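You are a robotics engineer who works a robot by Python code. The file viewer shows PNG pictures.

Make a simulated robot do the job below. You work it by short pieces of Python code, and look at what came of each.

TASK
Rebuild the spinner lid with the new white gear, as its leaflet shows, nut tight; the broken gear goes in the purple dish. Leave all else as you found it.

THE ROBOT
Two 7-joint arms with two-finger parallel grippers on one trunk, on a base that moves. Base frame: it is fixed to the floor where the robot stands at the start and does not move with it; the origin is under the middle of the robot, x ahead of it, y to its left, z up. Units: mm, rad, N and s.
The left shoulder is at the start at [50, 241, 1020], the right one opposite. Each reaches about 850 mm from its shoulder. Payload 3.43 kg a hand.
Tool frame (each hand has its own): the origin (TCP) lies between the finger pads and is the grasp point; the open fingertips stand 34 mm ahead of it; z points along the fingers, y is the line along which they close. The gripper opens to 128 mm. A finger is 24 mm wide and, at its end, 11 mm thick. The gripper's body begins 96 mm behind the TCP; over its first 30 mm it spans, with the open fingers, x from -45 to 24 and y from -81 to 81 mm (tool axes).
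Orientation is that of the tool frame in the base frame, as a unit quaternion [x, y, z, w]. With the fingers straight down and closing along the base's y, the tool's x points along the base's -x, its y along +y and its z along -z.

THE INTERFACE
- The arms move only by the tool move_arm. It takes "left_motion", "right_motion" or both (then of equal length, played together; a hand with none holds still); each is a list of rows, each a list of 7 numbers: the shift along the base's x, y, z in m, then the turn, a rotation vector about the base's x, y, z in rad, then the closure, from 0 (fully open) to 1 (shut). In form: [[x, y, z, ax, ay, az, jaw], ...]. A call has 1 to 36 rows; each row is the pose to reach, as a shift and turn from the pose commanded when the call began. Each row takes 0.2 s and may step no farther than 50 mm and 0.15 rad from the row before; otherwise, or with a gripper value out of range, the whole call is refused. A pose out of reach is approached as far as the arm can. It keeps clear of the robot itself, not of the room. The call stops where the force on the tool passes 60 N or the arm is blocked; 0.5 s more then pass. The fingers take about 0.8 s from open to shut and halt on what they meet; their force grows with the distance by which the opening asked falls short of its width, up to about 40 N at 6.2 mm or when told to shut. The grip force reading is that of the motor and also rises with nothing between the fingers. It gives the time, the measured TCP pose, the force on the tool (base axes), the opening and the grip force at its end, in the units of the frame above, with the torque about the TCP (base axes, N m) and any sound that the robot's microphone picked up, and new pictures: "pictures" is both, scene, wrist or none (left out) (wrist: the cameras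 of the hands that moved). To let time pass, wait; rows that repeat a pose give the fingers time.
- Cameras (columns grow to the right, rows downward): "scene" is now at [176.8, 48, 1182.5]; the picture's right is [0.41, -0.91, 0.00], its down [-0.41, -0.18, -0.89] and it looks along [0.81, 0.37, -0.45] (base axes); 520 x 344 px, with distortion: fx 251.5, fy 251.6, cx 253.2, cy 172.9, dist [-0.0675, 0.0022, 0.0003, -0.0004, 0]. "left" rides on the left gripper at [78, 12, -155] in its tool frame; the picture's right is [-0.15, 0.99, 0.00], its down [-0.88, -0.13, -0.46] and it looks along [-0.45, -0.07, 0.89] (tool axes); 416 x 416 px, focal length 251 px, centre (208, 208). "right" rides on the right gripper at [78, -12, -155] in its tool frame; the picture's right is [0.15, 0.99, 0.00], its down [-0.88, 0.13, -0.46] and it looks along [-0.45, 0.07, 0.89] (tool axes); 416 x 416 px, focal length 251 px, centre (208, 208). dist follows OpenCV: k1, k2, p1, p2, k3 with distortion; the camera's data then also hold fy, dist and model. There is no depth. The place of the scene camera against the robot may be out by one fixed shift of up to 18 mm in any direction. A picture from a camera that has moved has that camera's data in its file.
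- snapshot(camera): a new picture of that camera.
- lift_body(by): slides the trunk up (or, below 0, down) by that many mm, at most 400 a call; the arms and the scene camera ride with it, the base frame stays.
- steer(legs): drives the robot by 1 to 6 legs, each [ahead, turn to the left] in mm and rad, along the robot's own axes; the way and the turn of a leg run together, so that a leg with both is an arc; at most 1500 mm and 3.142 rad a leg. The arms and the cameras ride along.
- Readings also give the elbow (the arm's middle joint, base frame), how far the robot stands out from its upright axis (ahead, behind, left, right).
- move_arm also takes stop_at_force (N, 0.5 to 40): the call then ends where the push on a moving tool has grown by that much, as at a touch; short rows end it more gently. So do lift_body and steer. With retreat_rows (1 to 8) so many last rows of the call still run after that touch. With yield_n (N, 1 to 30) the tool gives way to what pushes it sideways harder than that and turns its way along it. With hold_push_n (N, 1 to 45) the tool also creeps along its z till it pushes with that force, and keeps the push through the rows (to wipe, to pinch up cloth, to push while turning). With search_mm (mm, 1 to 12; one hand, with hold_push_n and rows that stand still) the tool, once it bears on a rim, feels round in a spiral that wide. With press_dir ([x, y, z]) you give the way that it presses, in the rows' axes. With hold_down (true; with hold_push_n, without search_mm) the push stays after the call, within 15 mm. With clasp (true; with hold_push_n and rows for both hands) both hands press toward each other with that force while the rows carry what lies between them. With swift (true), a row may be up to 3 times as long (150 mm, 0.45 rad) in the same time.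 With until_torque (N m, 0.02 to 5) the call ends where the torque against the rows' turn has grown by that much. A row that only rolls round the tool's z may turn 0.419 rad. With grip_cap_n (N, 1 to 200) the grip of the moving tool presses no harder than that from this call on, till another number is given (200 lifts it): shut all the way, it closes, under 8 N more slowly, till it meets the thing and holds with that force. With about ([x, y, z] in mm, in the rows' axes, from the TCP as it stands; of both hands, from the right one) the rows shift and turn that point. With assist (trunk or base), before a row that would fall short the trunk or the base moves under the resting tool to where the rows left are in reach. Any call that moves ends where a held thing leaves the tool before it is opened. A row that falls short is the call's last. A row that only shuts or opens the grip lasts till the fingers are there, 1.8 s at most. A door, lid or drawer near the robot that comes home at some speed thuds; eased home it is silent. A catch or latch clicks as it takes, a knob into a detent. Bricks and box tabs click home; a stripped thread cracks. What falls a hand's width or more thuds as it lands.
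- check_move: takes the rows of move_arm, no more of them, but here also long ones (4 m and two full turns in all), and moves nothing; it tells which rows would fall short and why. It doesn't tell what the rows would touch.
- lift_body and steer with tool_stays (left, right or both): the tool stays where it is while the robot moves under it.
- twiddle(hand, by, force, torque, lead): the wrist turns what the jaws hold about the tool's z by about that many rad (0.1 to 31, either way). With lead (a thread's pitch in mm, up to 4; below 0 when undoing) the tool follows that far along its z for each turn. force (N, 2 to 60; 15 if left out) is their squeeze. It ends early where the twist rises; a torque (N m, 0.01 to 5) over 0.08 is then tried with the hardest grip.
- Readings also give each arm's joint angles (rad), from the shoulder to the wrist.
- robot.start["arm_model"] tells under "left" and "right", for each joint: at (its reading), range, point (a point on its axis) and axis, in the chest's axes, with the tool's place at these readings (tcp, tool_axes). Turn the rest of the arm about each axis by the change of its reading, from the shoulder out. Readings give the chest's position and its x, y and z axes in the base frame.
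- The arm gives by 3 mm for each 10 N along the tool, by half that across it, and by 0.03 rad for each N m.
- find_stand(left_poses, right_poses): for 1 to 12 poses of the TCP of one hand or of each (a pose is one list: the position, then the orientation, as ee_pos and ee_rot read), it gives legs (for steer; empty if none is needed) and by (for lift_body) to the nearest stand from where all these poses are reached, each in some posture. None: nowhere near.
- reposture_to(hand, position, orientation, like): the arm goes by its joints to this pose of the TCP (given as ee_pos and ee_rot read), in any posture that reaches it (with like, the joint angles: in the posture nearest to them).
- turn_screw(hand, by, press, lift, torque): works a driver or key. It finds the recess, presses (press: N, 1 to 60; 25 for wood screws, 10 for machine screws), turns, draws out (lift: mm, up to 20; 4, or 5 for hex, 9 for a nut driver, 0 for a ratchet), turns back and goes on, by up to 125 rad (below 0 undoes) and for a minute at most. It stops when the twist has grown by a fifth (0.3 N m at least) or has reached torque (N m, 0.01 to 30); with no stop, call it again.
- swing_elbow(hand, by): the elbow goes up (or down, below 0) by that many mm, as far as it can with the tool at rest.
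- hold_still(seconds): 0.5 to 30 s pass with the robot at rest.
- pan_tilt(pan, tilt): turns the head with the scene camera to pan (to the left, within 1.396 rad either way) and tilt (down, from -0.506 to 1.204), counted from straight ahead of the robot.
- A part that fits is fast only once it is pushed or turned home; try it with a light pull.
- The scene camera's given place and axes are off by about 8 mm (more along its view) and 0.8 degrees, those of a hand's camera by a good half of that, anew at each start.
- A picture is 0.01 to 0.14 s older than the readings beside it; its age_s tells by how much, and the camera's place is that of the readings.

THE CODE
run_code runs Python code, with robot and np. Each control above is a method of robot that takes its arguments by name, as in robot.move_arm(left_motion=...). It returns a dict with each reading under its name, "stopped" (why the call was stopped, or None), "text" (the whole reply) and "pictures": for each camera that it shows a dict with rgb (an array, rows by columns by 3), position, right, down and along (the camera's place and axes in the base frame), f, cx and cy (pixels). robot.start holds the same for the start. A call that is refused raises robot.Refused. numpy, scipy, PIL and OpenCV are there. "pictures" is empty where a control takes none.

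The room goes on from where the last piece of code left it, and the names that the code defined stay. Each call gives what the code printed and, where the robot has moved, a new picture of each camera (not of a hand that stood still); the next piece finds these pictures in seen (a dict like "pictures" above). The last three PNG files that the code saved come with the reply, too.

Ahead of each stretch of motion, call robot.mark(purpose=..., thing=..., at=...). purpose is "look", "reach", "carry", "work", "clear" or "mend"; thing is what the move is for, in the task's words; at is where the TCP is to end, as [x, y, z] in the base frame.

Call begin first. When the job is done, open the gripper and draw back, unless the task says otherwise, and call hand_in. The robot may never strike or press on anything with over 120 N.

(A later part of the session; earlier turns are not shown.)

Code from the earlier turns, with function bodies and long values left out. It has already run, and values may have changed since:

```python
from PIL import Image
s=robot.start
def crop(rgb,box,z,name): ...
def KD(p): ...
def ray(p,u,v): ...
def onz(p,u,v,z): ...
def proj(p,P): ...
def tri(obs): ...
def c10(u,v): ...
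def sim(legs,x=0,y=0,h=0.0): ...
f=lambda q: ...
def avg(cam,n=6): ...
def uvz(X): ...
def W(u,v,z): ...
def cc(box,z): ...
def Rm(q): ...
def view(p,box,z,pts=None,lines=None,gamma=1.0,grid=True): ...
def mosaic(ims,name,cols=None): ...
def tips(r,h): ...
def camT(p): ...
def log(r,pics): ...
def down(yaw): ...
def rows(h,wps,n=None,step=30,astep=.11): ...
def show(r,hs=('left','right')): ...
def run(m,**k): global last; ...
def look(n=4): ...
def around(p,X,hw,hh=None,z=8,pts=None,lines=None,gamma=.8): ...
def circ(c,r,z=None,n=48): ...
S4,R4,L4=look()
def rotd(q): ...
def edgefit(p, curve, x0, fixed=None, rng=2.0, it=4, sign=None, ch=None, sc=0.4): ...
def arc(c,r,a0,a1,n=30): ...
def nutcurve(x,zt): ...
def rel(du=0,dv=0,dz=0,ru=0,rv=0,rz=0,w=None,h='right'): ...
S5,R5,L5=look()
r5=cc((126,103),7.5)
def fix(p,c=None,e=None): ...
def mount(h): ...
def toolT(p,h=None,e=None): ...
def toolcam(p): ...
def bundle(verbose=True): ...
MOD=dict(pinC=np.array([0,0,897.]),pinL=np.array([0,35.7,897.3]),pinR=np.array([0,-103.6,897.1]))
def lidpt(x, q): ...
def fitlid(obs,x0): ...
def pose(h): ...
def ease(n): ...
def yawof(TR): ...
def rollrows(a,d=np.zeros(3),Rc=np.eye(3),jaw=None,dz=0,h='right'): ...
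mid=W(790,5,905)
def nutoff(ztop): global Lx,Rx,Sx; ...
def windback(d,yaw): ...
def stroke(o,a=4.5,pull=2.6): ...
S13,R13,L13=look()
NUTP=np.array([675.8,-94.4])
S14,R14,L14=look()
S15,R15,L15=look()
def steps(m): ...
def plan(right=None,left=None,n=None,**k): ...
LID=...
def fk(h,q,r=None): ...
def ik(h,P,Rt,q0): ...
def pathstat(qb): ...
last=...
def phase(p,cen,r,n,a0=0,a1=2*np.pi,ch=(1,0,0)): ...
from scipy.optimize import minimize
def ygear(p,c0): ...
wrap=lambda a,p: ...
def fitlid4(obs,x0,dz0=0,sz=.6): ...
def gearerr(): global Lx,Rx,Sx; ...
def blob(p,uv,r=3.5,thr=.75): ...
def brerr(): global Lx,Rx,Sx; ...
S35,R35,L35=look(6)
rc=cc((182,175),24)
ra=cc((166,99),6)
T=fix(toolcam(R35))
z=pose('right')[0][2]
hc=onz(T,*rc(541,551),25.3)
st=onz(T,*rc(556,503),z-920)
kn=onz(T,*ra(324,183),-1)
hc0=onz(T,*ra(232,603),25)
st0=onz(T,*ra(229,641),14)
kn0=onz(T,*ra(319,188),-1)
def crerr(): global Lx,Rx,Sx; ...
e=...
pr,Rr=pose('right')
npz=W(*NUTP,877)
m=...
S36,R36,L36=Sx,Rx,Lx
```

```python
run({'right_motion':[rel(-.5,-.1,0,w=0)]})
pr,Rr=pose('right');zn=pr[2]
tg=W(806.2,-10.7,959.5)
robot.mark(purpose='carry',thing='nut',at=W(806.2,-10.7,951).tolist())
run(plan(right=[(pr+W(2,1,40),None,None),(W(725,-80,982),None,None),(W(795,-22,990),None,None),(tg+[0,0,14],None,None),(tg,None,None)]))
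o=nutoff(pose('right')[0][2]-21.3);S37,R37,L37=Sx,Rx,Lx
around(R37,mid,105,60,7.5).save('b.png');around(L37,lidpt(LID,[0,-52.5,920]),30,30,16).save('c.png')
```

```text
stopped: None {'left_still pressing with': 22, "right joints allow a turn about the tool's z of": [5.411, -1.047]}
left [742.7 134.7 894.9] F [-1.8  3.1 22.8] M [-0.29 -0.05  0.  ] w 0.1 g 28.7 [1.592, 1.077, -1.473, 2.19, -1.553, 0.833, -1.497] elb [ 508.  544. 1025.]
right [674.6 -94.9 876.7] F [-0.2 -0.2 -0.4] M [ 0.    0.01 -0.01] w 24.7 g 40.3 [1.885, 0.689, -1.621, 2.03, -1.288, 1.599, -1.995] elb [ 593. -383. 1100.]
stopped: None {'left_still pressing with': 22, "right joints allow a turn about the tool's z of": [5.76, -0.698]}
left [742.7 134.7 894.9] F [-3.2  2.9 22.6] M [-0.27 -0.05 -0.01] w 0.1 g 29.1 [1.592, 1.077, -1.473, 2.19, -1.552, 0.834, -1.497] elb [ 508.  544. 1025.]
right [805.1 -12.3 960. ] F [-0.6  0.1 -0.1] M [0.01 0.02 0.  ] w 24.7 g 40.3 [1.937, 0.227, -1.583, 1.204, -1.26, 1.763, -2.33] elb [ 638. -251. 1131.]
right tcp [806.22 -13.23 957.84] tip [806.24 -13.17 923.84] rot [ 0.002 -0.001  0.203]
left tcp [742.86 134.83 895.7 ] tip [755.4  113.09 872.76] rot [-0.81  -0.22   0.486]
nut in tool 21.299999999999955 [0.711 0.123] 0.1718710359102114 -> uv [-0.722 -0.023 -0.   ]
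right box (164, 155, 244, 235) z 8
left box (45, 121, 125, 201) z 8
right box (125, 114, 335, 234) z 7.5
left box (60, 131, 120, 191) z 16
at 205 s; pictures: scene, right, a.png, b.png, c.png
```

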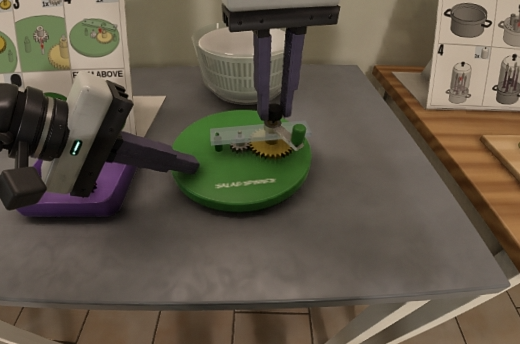

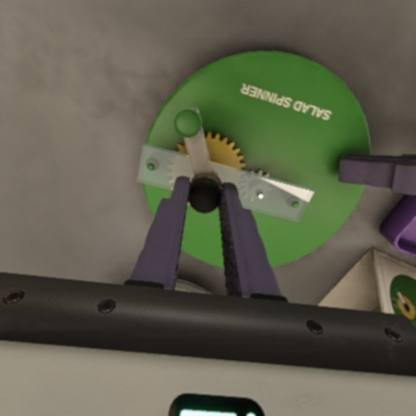

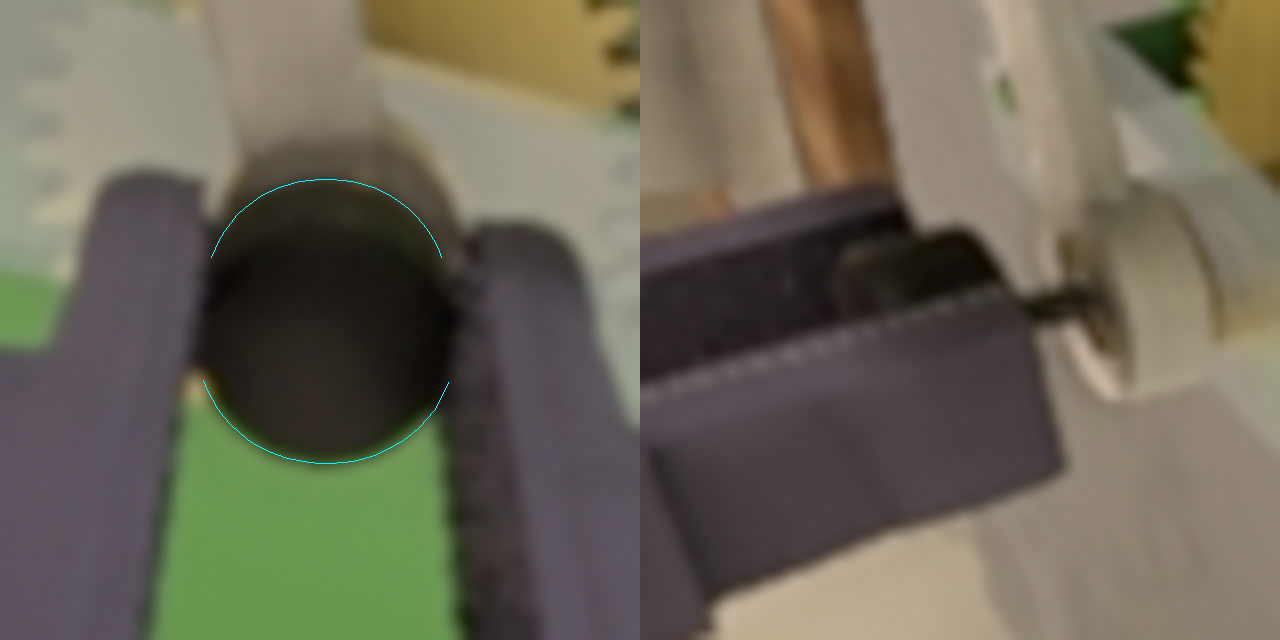

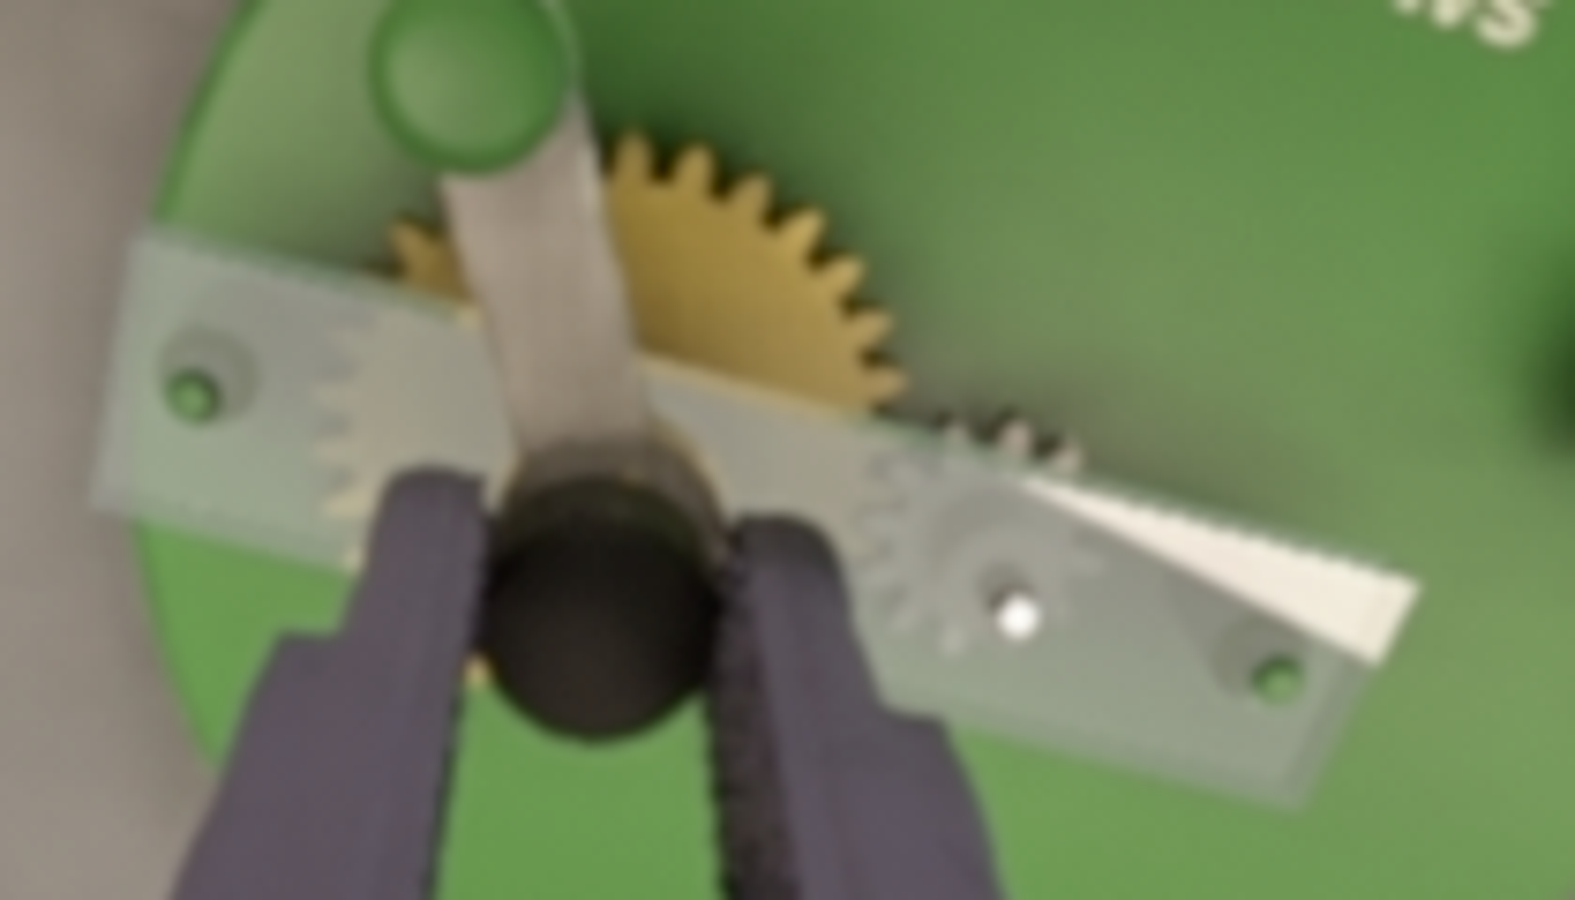

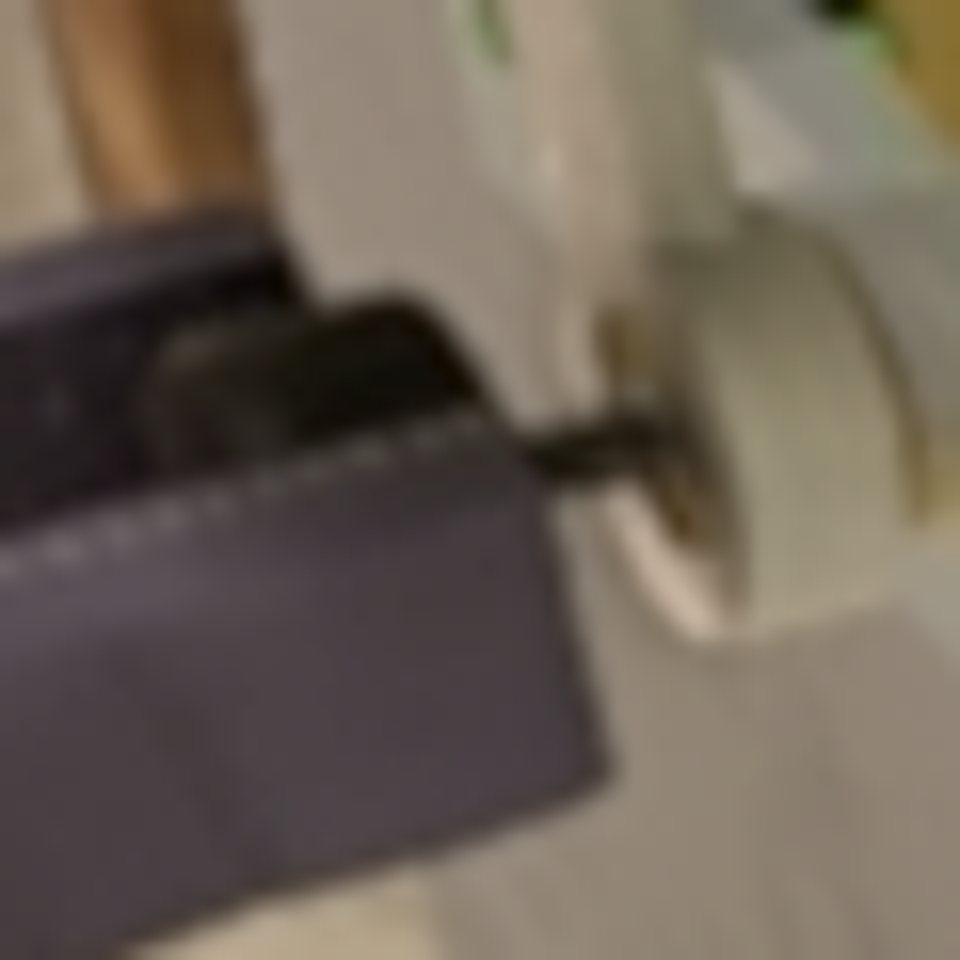

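```python
r37=cc((125,114),7.5);Tp,TR=toolT(R37)
x=fitlid4([('pinL',R37,*r37(1281,680)),('pinC',R37,*blob(R37,r37(1016,617),3)),('pinR',R37,*r37(190,398))],LID,dz0=-1.1)
NT=np.array([.55,.1,36.5]);e=uvz(lidpt(x,MOD['stud'])-(Tp+TR@NT));print(e)
LIDYAW=x[2]
def studerr():
    global Sx,Rx,Lx
    Sx,Rx,Lx=look(4);Tp,TR=toolT(Rx);dz=(last['right_ee_pos'][2]-Tp[2])/2;Rx['e']=np.array([0,0,dz,0,0,0]);Tp,TR=toolT(Rx)
    pc=onz(fix(Rx),*blob(Rx,proj(fix(Rx),lidpt(x[:3],[0,0,897])),3.2,.8),897)
    st=pc+lidpt(x,MOD['stud'])-lidpt(x,MOD['pinC']);e=uvz(st-(Tp+TR@NT));print('stud-nut',e)
    mosaic([around(Rx,mid,100,60,4,[pc]),around(Lx,lidpt(LID,[0,-52.5,920]),30,30,8)],'n%d.png'%int(last['time_s']*10));return e
robot.mark(purpose='work',thing='nut (onto the stud)',at=W(806.5,-10.7,951).tolist())
run({'right_motion':[rel(e[0]-.4,e[1]*.85,-1)]})
e=studerr()
if np.hypot(*e[:2])<1.6:
    run({'right_motion':[rel(e[0]*.6,e[1]*.6,-z_) for z_ in(1,2.5,4,5.5,7,8.5,10,11.5,13)]},stop_at_force=4)
    e=studerr()
```

```text
lid [801.927  40.848   0.081  -0.573] res [ 0.   0.3 -0.3 -0.5  0.2  0.1]
[ 0.493  1.7   -1.909]
stopped: None {'left_still pressing with': 22, "right joints allow a turn about the tool's z of": [5.76, -0.698]}
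left [742.7 134.7 894.9] F [-2.6  2.6 22.4] M [-0.26 -0.05 -0.02] w 0.1 g 29.0 [1.592, 1.077, -1.473, 2.19, -1.553, 0.833, -1.497] elb [ 508.  544. 1025.]
right [807.4 -11.  958.1] F [-0.1 -0.2 -0.6] M [0.   0.01 0.  ] w 24.7 g 39.9 [1.936, 0.22, -1.583, 1.196, -1.26, 1.763, -2.33] elb [ 638. -246. 1130.]
right tcp [806.94  -9.73 957.43] tip [807.02  -9.75 923.43] rot [-0.001 -0.003  0.202]
left tcp [742.87 134.82 895.72] tip [755.41 113.07 872.79] rot [-0.81  -0.22   0.486]
stud-nut [ 0.323 -0.129 -1.262]
right box (127, 112, 327, 232) z 4
left box (60, 130, 120, 190) z 8
stopped: stopped in row 6 (right hand): the force on the tool changed by as much as was asked; the commanded pose now lies on the row's line, as far along as the tool got {'left_still pressing with': 22, "right joints allow a turn about the tool's z of": [5.76, -0.698], 'stopped in row 6 (right hand)': "the force on the tool changed by as much as was asked; the commanded pose now lies on the row's line, as far along as the tool got"}
left [742.8 134.8 894.9] F [-2.9  4.2 22.9] M [-0.3  -0.05 -0.01] w 0.1 g 29.1 [1.592, 1.077, -1.473, 2.19, -1.552, 0.834, -1.497] elb [ 508.  544. 1025.]
right [807.2 -10.7 952.1] F [-0.2 -3.1  0.8] M [-0.03  0.02 -0.03] w 24.7 g 40.2 [1.925, 0.227, -1.587, 1.213, -1.267, 1.752, -2.323] elb [ 638. -254. 1126.]
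right tcp [806.23 -11.54 949.73] tip [806.29 -11.61 915.73] rot [-0.002 -0.002  0.202]
left tcp [742.95 134.78 895.69] tip [755.49 113.05 872.74] rot [-0.809 -0.22   0.486]
stud-nut [0.699 0.949 5.588]
right box (130, 117, 330, 237) z 4
left box (60, 130, 120, 190) z 8
at 208 s; pictures: scene, right, n2060.png, n2077.png
```

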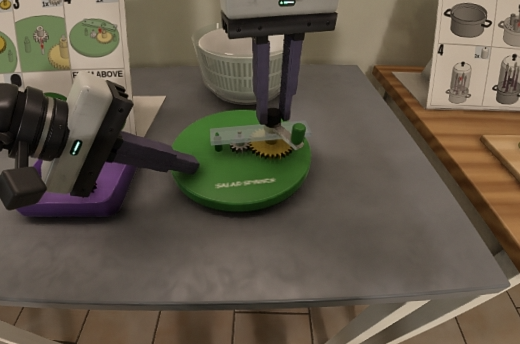

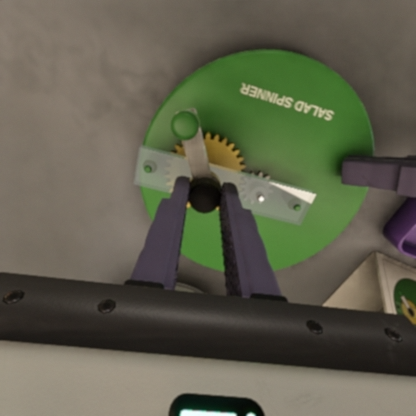

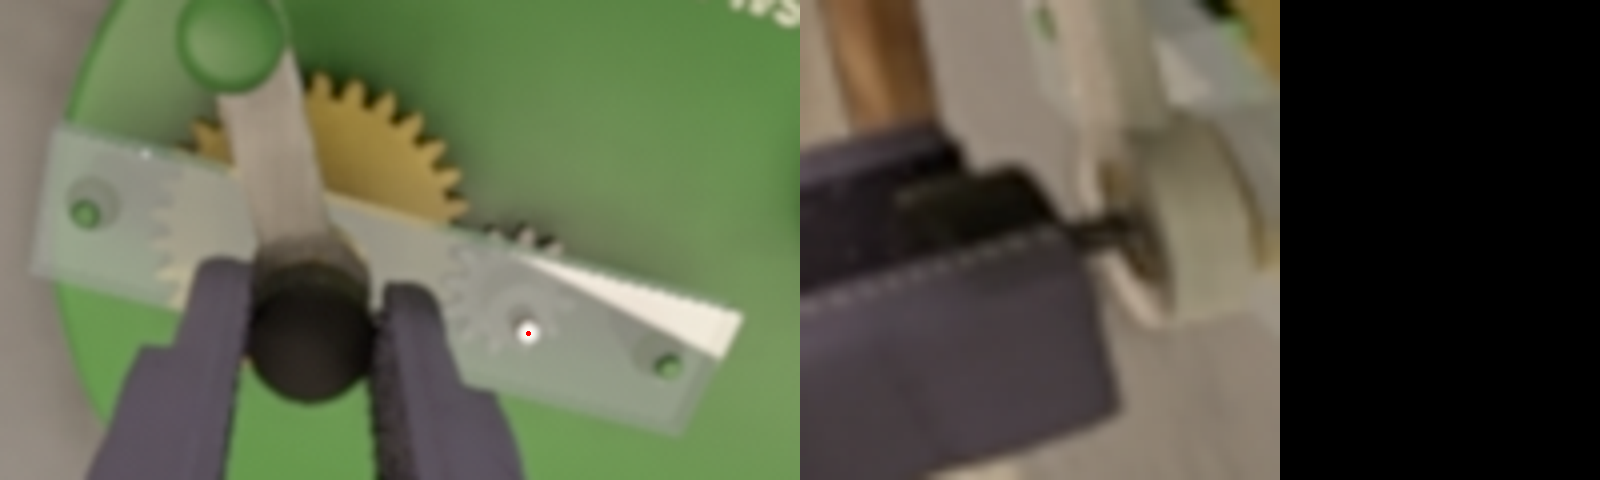

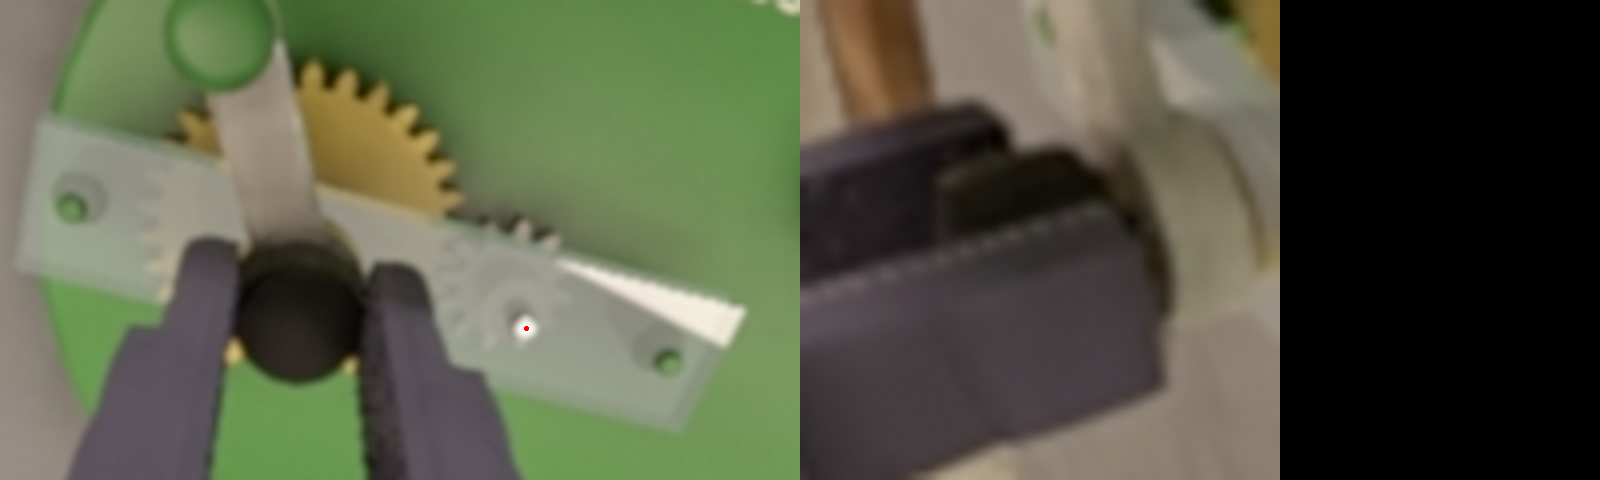

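```python
robot.mark(purpose='work',thing='nut (screw it on)',at=W(806.7,-11.2,950).tolist())
a=-4.5
rr=[rel(0,-.6,-1.2,0,0,-.05)]+[rel(0,-.6,-1.2+a/6.283*x_,0,0,a*x_) for x_ in ease(18)]
run({'right_motion':rr},until_torque=.35)
TURN=-(wrap(yawof(pose('right')[1])+2,2*np.pi)-2-.2);print(TURN)
if last['stopped'] is None:
    run({'right_motion':[rel(0,0,3.6)]})
o=nutoff(929.2)
```

```text
stopped: None {'left_still pressing with': 22, "right joints allow a turn about the tool's z of": [1.222, -5.061]}
left [742.8 134.8 894.9] F [-3.8  2.8 22.6] M [-0.29 -0.06 -0.04] w 0.1 g 29.3 [1.593, 1.077, -1.473, 2.19, -1.552, 0.834, -1.497] elb [ 507.  543. 1027.]
right [808.  -11.4 950.7] F [ 2.1 -2.9  3. ] M [0.   0.07 0.03] w 24.7 g 39.9 [2.225, 0.141, -2.107, 1.21, -0.82, 1.477, 2.021] elb [ 601. -229. 1202.]
4.504156108551485
stopped: None {'left_still pressing with': 22, "right joints allow a turn about the tool's z of": [1.222, -5.061]}
left [742.8 134.8 894.9] F [-1.2  2.6 22.9] M [-0.35  0.   -0.16] w 0.1 g 28.7 [1.593, 1.077, -1.471, 2.19, -1.548, 0.836, -1.499] elb [ 507.  543. 1027.]
right [807.6 -11.4 950.8] F [ 2.3 -2.  -3.8] M [ 0.    0.01 -0.07] w 24.7 g 39.5 [2.229, 0.143, -2.107, 1.213, -0.82, 1.477, 2.025] elb [ 600. -227. 1202.]
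right tcp [807.6  -12.33 950.37] tip [807.67 -12.48 916.37] rot [-0.005  0.003  1.977]
left tcp [742.93 134.82 895.68] tip [755.45 113.08 872.74] rot [-0.81  -0.219  0.485]
nut in tool 21.384372597220818 [0.633 0.168] 0.10138508048817926 -> uv [ 0.095 -0.648  0.003]
right box (164, 155, 244, 235) z 8
left box (54, 120, 134, 200) z 8
at 213 s; pictures: scene, right, a.png
```

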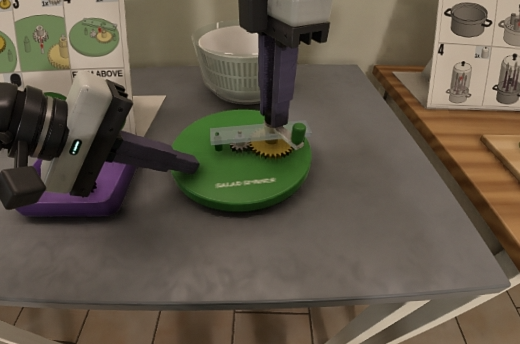

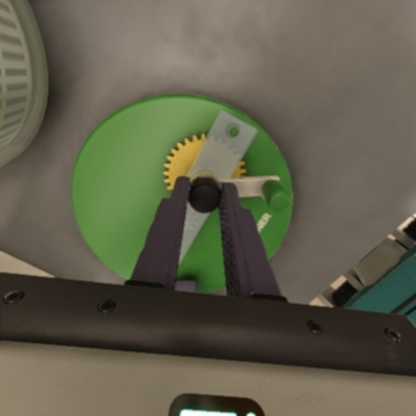

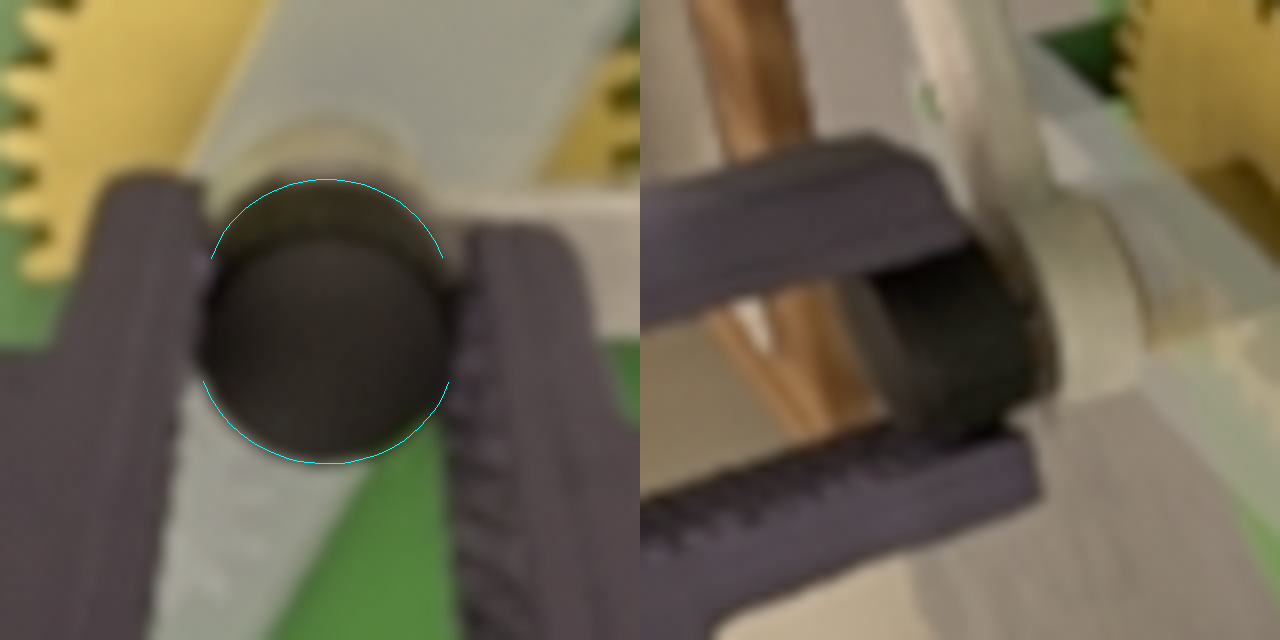

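```python
def curyaw(): return wrap(yawof(pose('right')[1])+2,2*np.pi)-2
def nutmeas(ztop):
    p=avg('right',2);p['cam']='right';pr,Rr=pose('right');zt=pr[2]-ztop
    x,e=edgefit(toolcam(p),lambda x:nutcurve([x[0],x[1],12.25],zt)[:1],[0,0],rng=5);o=Rr@np.array([x[0]-.4,x[1]-.1,0]);print(' nut',round(zt,1),x,round(e,2),uvz(pr));return o*[1,1,0],zt
_show=show
def show(r,hs=('right',)): print(r['stopped'],uvz(r['right_ee_pos']).round(1),'F',uvz(r['right_wrist_force']).round(1),'M',uvz(r['right_moment']).round(2),r['right_gripper_width'],'L',uvz(r['left_wrist_force']).round(0),{k:v for k,v in r.items() if k not in s and k!='pictures' and 'allow' not in k and 'left' not in k and 'stopped' not in k})
def tstroke(dz0=0,n=16,a=-4.5,tq=.22):
    global TURN
    y=curyaw();j=1-34/128
    robot.mark(purpose='work',thing='nut (screw it on)',at=(pose('right')[0]-[0,0,.7]).tolist())
    run({'right_motion':[[0,0,0,0,0,0,j]]})
    run({'right_motion':[[0,0,dz0/1000,0,0,.1,j]]+rollrows(.2-y,np.array([0,0,dz0]),jaw=j)})
    o,zt=nutmeas(929.9-TURN/6.283);d=(o*.7+[0,0,np.clip((21.2-zt)*.5,-1,1)])/1000
    if np.linalg.norm(o)>4: raise Exception('off')
    y0=curyaw()
    run({'right_motion':[[*d,0,0,0,1-28/128],[*d,0,0,0,1]]})
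    run({'right_motion':[rel(0,0,a/6.283*x_,0,0,a*x_) for x_ in ease(n)]},until_torque=tq)
    TURN+=y0-curyaw();print('== turned',round(TURN,2));return last['stopped']
st=tstroke(-2)
while st is None and TURN<24: st=tstroke()
o=nutoff(929.9-TURN/6.283)
```

```text
None [805.7  -9.3 953. ] F [-0.  -0.3  0.1] M [-0.03 -0.01 -0.02] 33.7 L [-3.  3. 22.] {'right_mean force': [1.16, -1.35, -1.25]}
None [806.8 -11.3 951.1] F [-0.5  1.3  0.1] M [-0.01 -0.04  0.01] 33.7 L [-3.  3. 22.] {}
 nut 22.2 [ 1.182 -0.675] 0.14 [807.009 -10.516 951.356]
None [805.7 -11.7 951.1] F [ 1.  -0.8 -0.4] M [-0.03 -0.05  0.  ] 24.6 L [-3.  4. 23.] {}
None [806.6 -12.1 949.6] F [ 1.8 -3.   0. ] M [0.   0.07 0.01] 24.2 L [-4.  4. 23.] {}
== turned 9.01
None [806.   -9.6 949.8] F [ 0.1 -0.1 -0.3] M [-0.   -0.01  0.  ] 34.1 L [-3.  4. 22.] {'right_mean force': [0.9, -0.75, 0.09]}
None [806.  -12.1 950.1] F [ 0.3 -0.7  0.9] M [-0.02 -0.   -0.03] 34.1 L [-3.  4. 22.] {}
 nut 21.6 [0.803 0.166] 0.17 [805.81  -12.063 950.108]
None [805.6 -12.1 950.2] F [ 1.5 -1.1 -0.2] M [0.01 0.05 0.06] 24.1 L [-3.  3. 22.] {}
None [806.4 -12.3 949.3] F [ 3.3 -0.7  3.6] M [0.03 0.14 0.04] 23.9 L [-3.  3. 24.] {}
== turned 13.51
None [806.  -12.4 949.3] F [-0.1 -0.2 -0.5] M [-0.02  0.03 -0.04] 34.0 L [-4.  2. 23.] {'right_mean force': [0.84, 0.49, 0.2]}
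None [806.7 -11.3 949.4] F [ 0.7 -0.4  0. ] M [-0.03 -0.01 -0.01] 34.0 L [-3.  3. 21.] {}
 nut 21.2 [ 1.339 -0.161] 0.16 [806.425 -11.624 948.982]
None [806.4 -11.5 949.5] F [ 0.9 -1.1  0.1] M [0.01 0.04 0.03] 24.8 L [-3.  3. 23.] {}
None [805.2 -12.  948.9] F [ 3.2 -1.7  0.3] M [0.03 0.08 0.04] 24.1 L [-4.  3. 23.] {}
== turned 18.02
None [805.3 -10.2 950.1] F [ 0.  -0.5  0.4] M [ 0.02 -0.02  0.01] 34.8 L [-2.  4. 22.] {'right_mean force': [2.26, -0.04, -0.05]}
None [804.8 -10.3 949.5] F [ 0.3 -0.1  0.4] M [ 0.02 -0.03  0.  ] 34.8 L [-3.  3. 21.] {}
 nut 22.4 [ 0.358 -1.258] 0.12 [805.455 -10.427 949.431]
None [805.2 -11.2 949.3] F [0.1 0.2 0. ] M [0.03 0.03 0.02] 24.6 L [-3.  2. 23.] {}
None [806.4 -13.2 948.7] F [1.8 2.5 2.4] M [-0.08  0.09  0.07] 24.6 L [-3.  3. 23.] {}
== turned 22.52
None [806.  -13.3 948.6] F [ 0.5  0.5 -0.1] M [0.02 0.03 0.  ] 33.8 L [-3.  3. 22.] {'right_mean force': [0.24, 0.71, 0.13]}
None [805.8 -13.4 948.2] F [-0.9  0.8 -0.9] M [-0.04  0.    0.01] 33.8 L [-3.  3. 22.] {}
 nut 21.1 [0.667 0.115] 0.17 [805.197 -12.554 947.434]
None [804.5 -10.7 947.4] F [0.2 1.2 0. ] M [-0.02  0.05  0.04] 24.8 L [-4.  3. 23.] {}
stopped in row 11 (right hand): the torque grew by the amount asked; the commanded pose is now the measured one [804.5 -11.2 946.9] F [ 0.3 -1.   0. ] M [-0.02  0.05 -0.16] 24.4 L [-3.  3. 22.] {}
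== turned 25.18
right tcp [804.68 -13.52 946.96] tip [804.98 -13.39 912.97] rot [ 0.013  0.001 -2.46 ]
left tcp [742.68 134.55 896.99] tip [755.11 112.73 874.07] rot [-0.811 -0.218  0.481]
nut in tool 21.040406737798094 [1.491 0.007] 0.1380478165834635 -> uv [1.162 0.934 0.014]
right box (164, 155, 244, 235) z 8
left box (58, 117, 138, 197) z 8
at 256 s; pictures: scene, right, a.png
```

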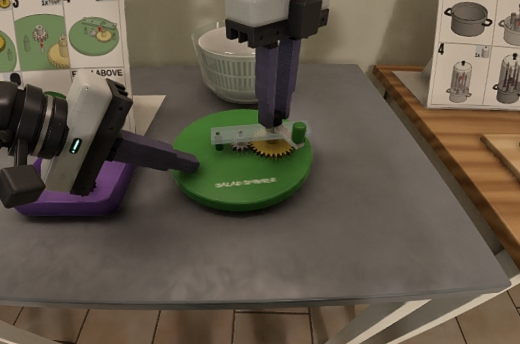

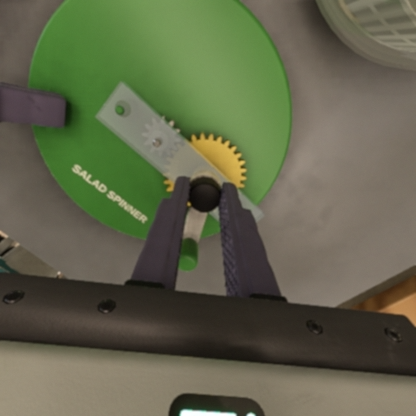

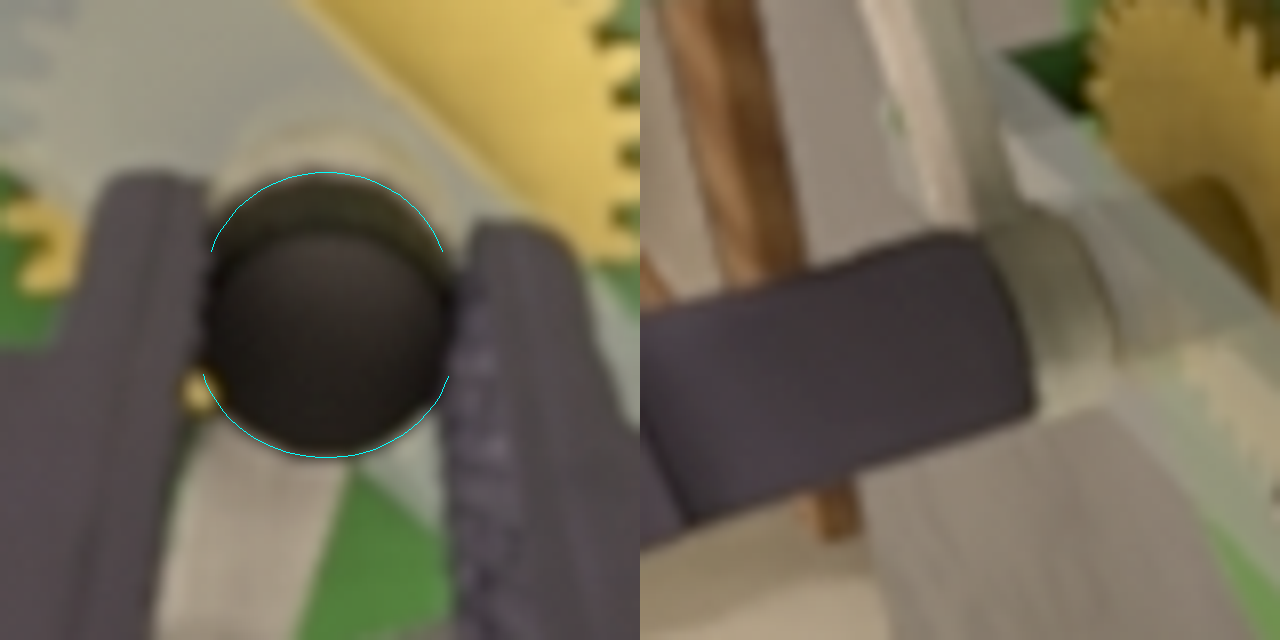

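```python
print(last['text'][:400]);print([k for k in last if k not in s])
R38,L38,S38=Rx,Lx,Sx
around(R38,lidpt(x[:3],[0,-30,900]),90,80,8,np.array([lidpt(x[:3],MOD[k]) for k in('pinL','pinC','pinR')])).save('a.png')
mosaic([around(p_,W(803,-11,912),22,22,16) for p_ in(S4,S38)],'b.png')
```

```text
time_s: 255.7
left_ee_pos: [659.5, 368.5, 895.6]
left_ee_rot: [-0.373, 0.835, -0.367, 0.169]
left_wrist_force: [-3.7, 1.7, 22.2]
left_still pressing with: 22
left_moment: [-0.29, -0.15, -0.16]
left_gripper_width: 0.1
left_grip_force: 28.7
left_joint angles: [1.595, 1.075, -1.47, 2.187, -1.543, 0.836, -1.506]
left_elbow: [304.8, 681.6, 1026.3]
right_ee_pos: [764.5, 250.9, 946.9]
right_ee_rot: [0.87
['left_still pressing with', "right joints allow a turn about the tool's z of", 'stopped in row 11 (right hand)']
right box (94, 87, 274, 247) z 8
scene box (251, 100, 295, 144) z 16
scene box (251, 99, 295, 143) z 16
at 256 s; pictures: a.png, b.png
```

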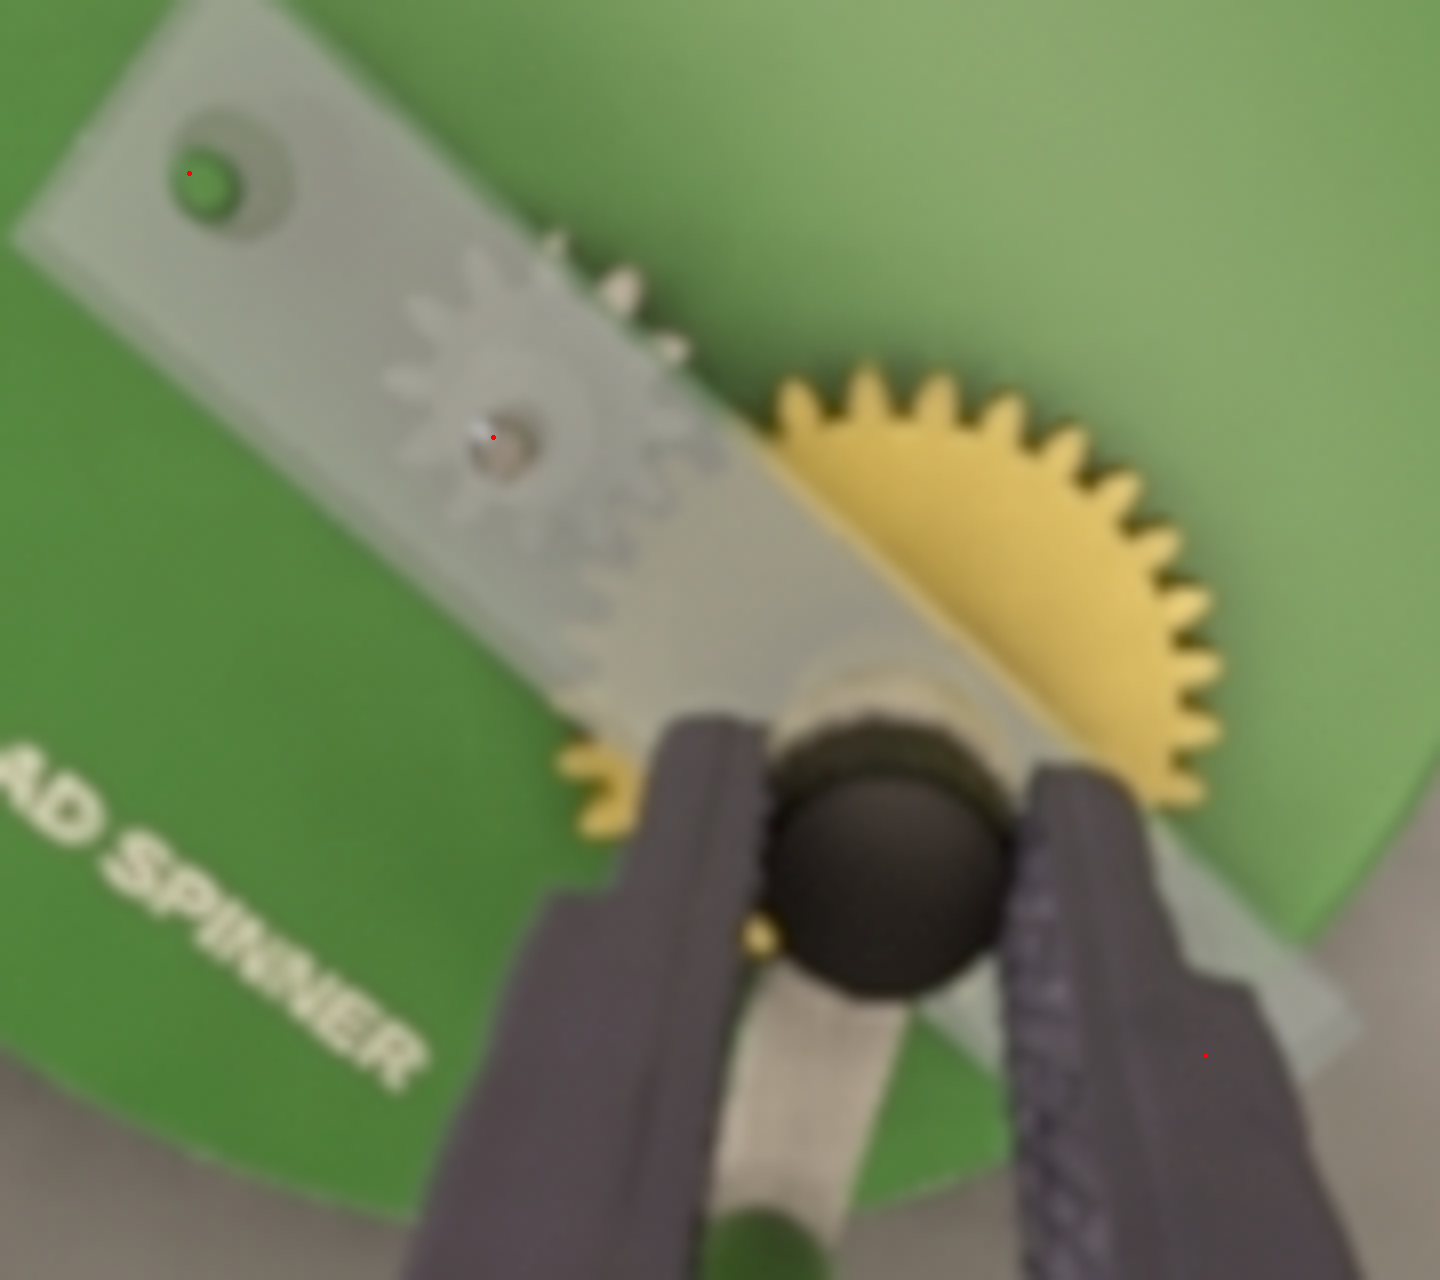

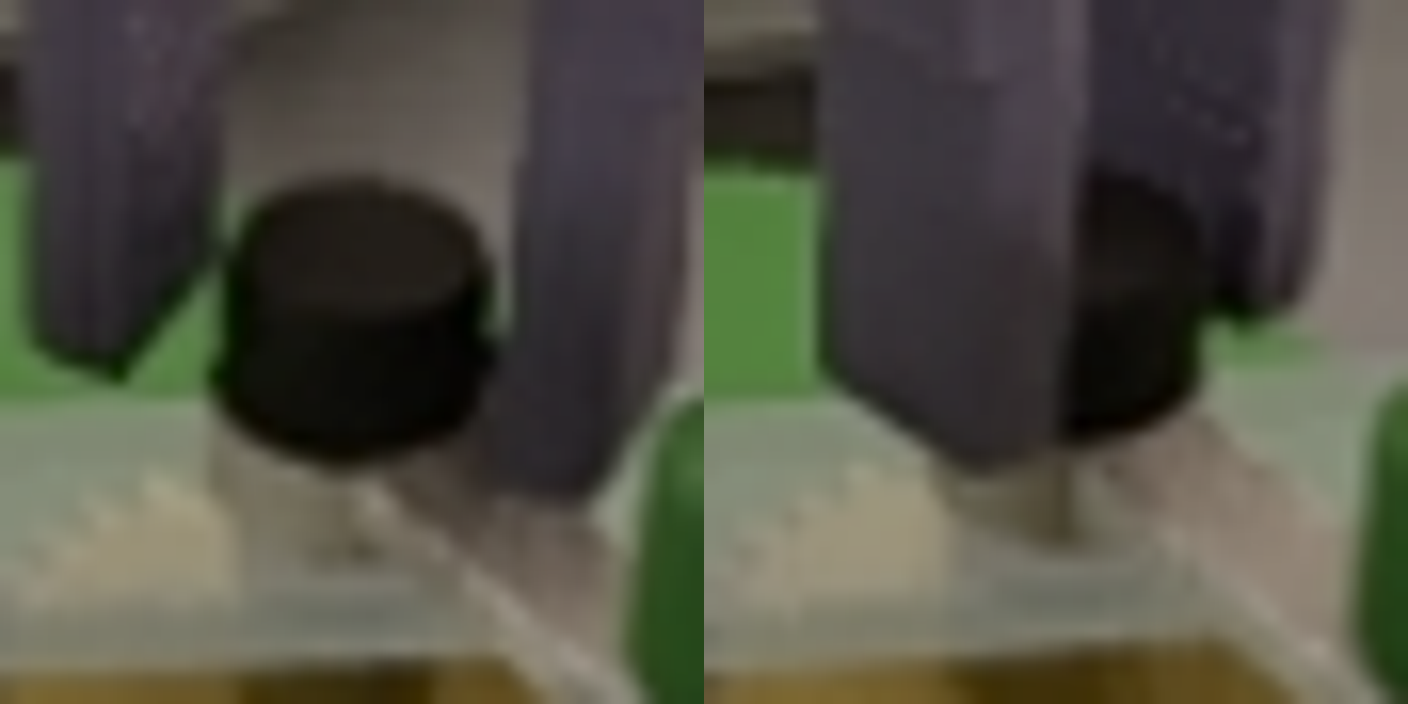

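```python
robot.mark(purpose='work',thing='nut (tighten it)',at=list(last['right_ee_pos']))
y0=curyaw()
run({'right_motion':[rel(0,0,0,0,0,-.025*k) for k in range(1,17)]},until_torque=.4)
print('turned',y0-curyaw(),last['time_s'],[k for k in last if k not in s])
o=nutoff(924.6);R39=Rx
around(R39,lidpt(x[:3],[0,-30,900]),90,80,8,np.array([lidpt(x[:3],MOD[k]) for k in('pinL','pinC','pinR')])).save('b.png')
```

```text
stopped in row 15 (right hand): the torque grew by the amount asked; the commanded pose is now the measured one [805.  -12.8 947.3] F [-0.3  0.5  0. ] M [-0.02  0.04  0.12] 24.0 L [-3.  2. 22.] {}
turned 0.33920442913114135 261.2 ['left_still pressing with', "right joints allow a turn about the tool's z of", 'stopped in row 15 (right hand)']
right tcp [805.13 -12.45 947.43] tip [805.44 -12.35 913.43] rot [ 0.013  0.002 -2.799]
left tcp [742.68 134.52 896.96] tip [755.14 112.7  874.05] rot [-0.811 -0.218  0.483]
nut in tool 22.764355087011268 [0.252 0.118] 0.12295291860926262 -> uv [ 0.277 -0.026  0.002]
right box (164, 155, 244, 235) z 8
left box (58, 117, 138, 197) z 8
right box (89, 96, 269, 256) z 8
at 261 s; pictures: scene, right, a.png, b.png
```

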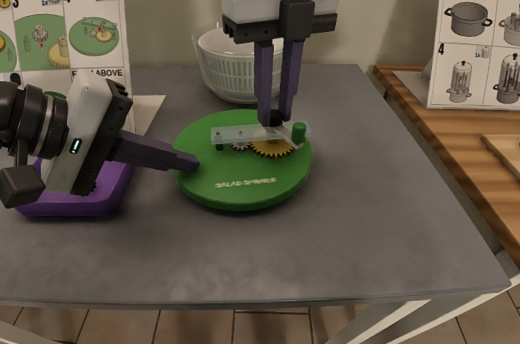

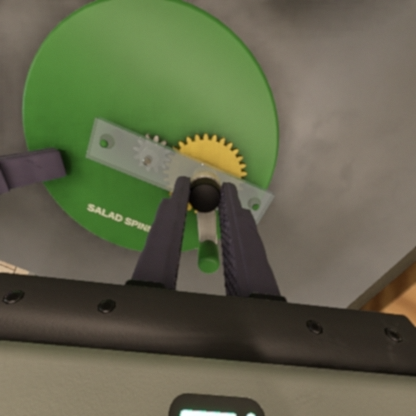

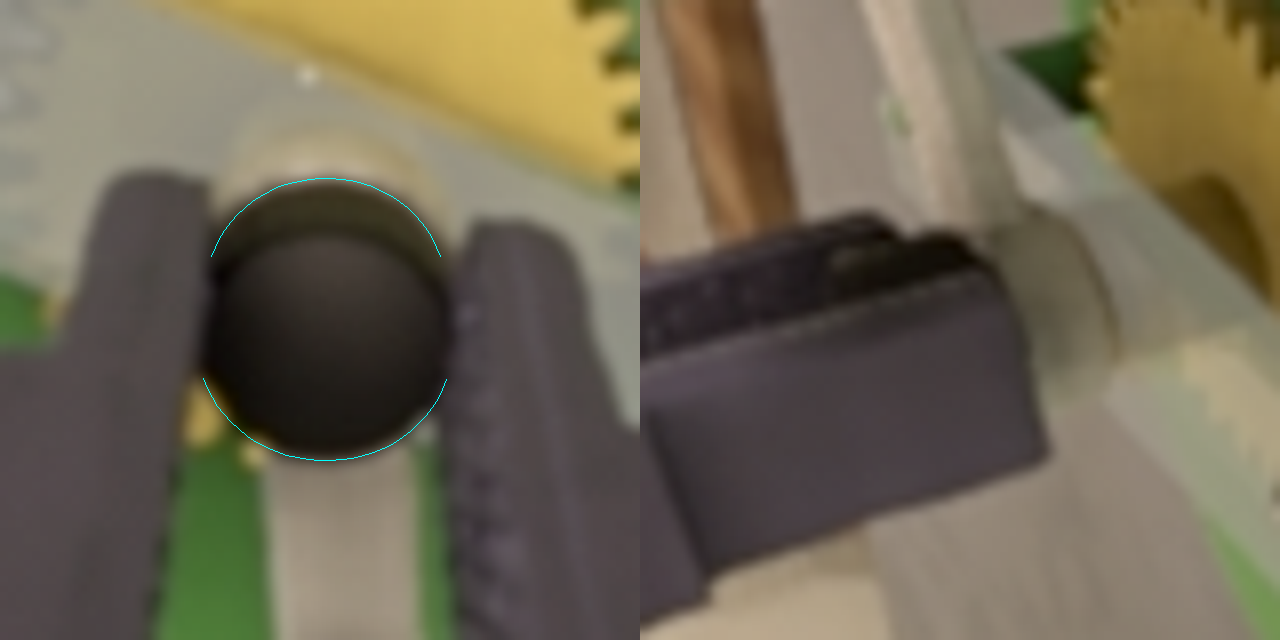

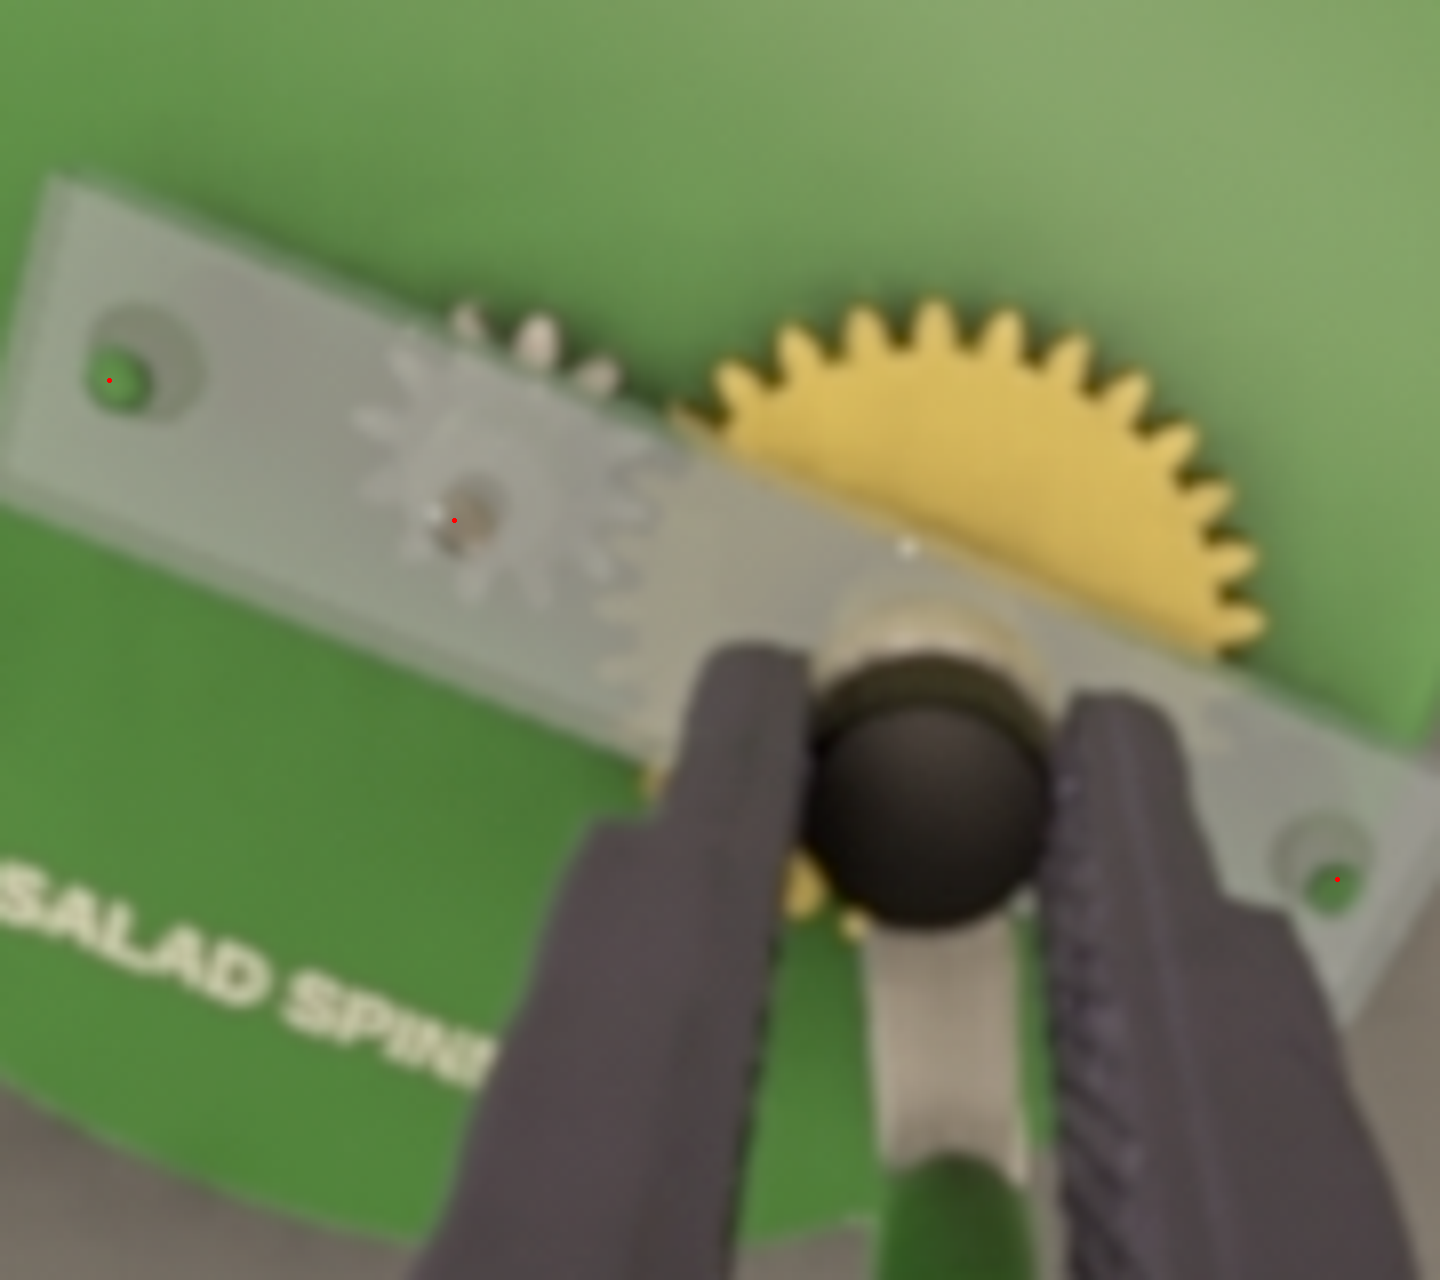

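```python
r39=cc((89,96),8)
def nutheight(p,obs):
    xx=fitlid4(obs,x);Tp,TR=toolT(p);out=[]
    for zt in(923,925,927):
        A=TR.T@(lidpt(xx,[0,-52.5,zt])-Tp)
        q,e=edgefit(toolcam(p),lambda q:nutcurve([q[0],q[1],12.25],A[2])[:1],[0,0],rng=5);out.append(q-A[:2])
    out=np.array(out);print(out.round(2).tolist(),'top',np.polyval(np.polyfit(out[:,0],[923,925,927],1),0))
nutheight(R39,[('pinL',R39,*r39(114,382)),('pinC',R39,*r39(458,524)),('pinR',R39,*r39(1332,892))])
nutheight(R5,[('pinL',R5,*r5(1340,694)),('pinC',R5,*r5(1041,673)),('pinR',R5,*r5(144,602))])
y0=curyaw()
run({'right_motion':[rel(0,0,0,0,0,-.02*k) for k in range(1,4)]},until_torque=.45)
print('turned',y0-curyaw(),last['time_s'],[k for k in last if k not in s])
```

```text
lid [801.594  40.42    0.068  -0.19 ] res [-0.  -0.1 -0.1  0.1  0.1 -0. ]
[[-0.72, 0.7], [0.35, 0.56], [1.42, 0.42]] top 924.3508679208143
lid [801.022  42.831   0.012   0.251] res [ 0.   0.1 -0.1 -0.2  0.1  0. ]
[[-0.87, -0.28], [0.25, -0.38], [1.36, -0.43]] top 924.5617226501599
None [804.7 -12.9 947.3] F [1.1 1.2 0.4] M [-0.03  0.02  0.51] 24.0 L [-2.  2. 22.] {}
turned 0.044285401532688784 262.2 ['left_still pressing with', "right joints allow a turn about the tool's z of"]
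at 262 s; pictures: scene
```

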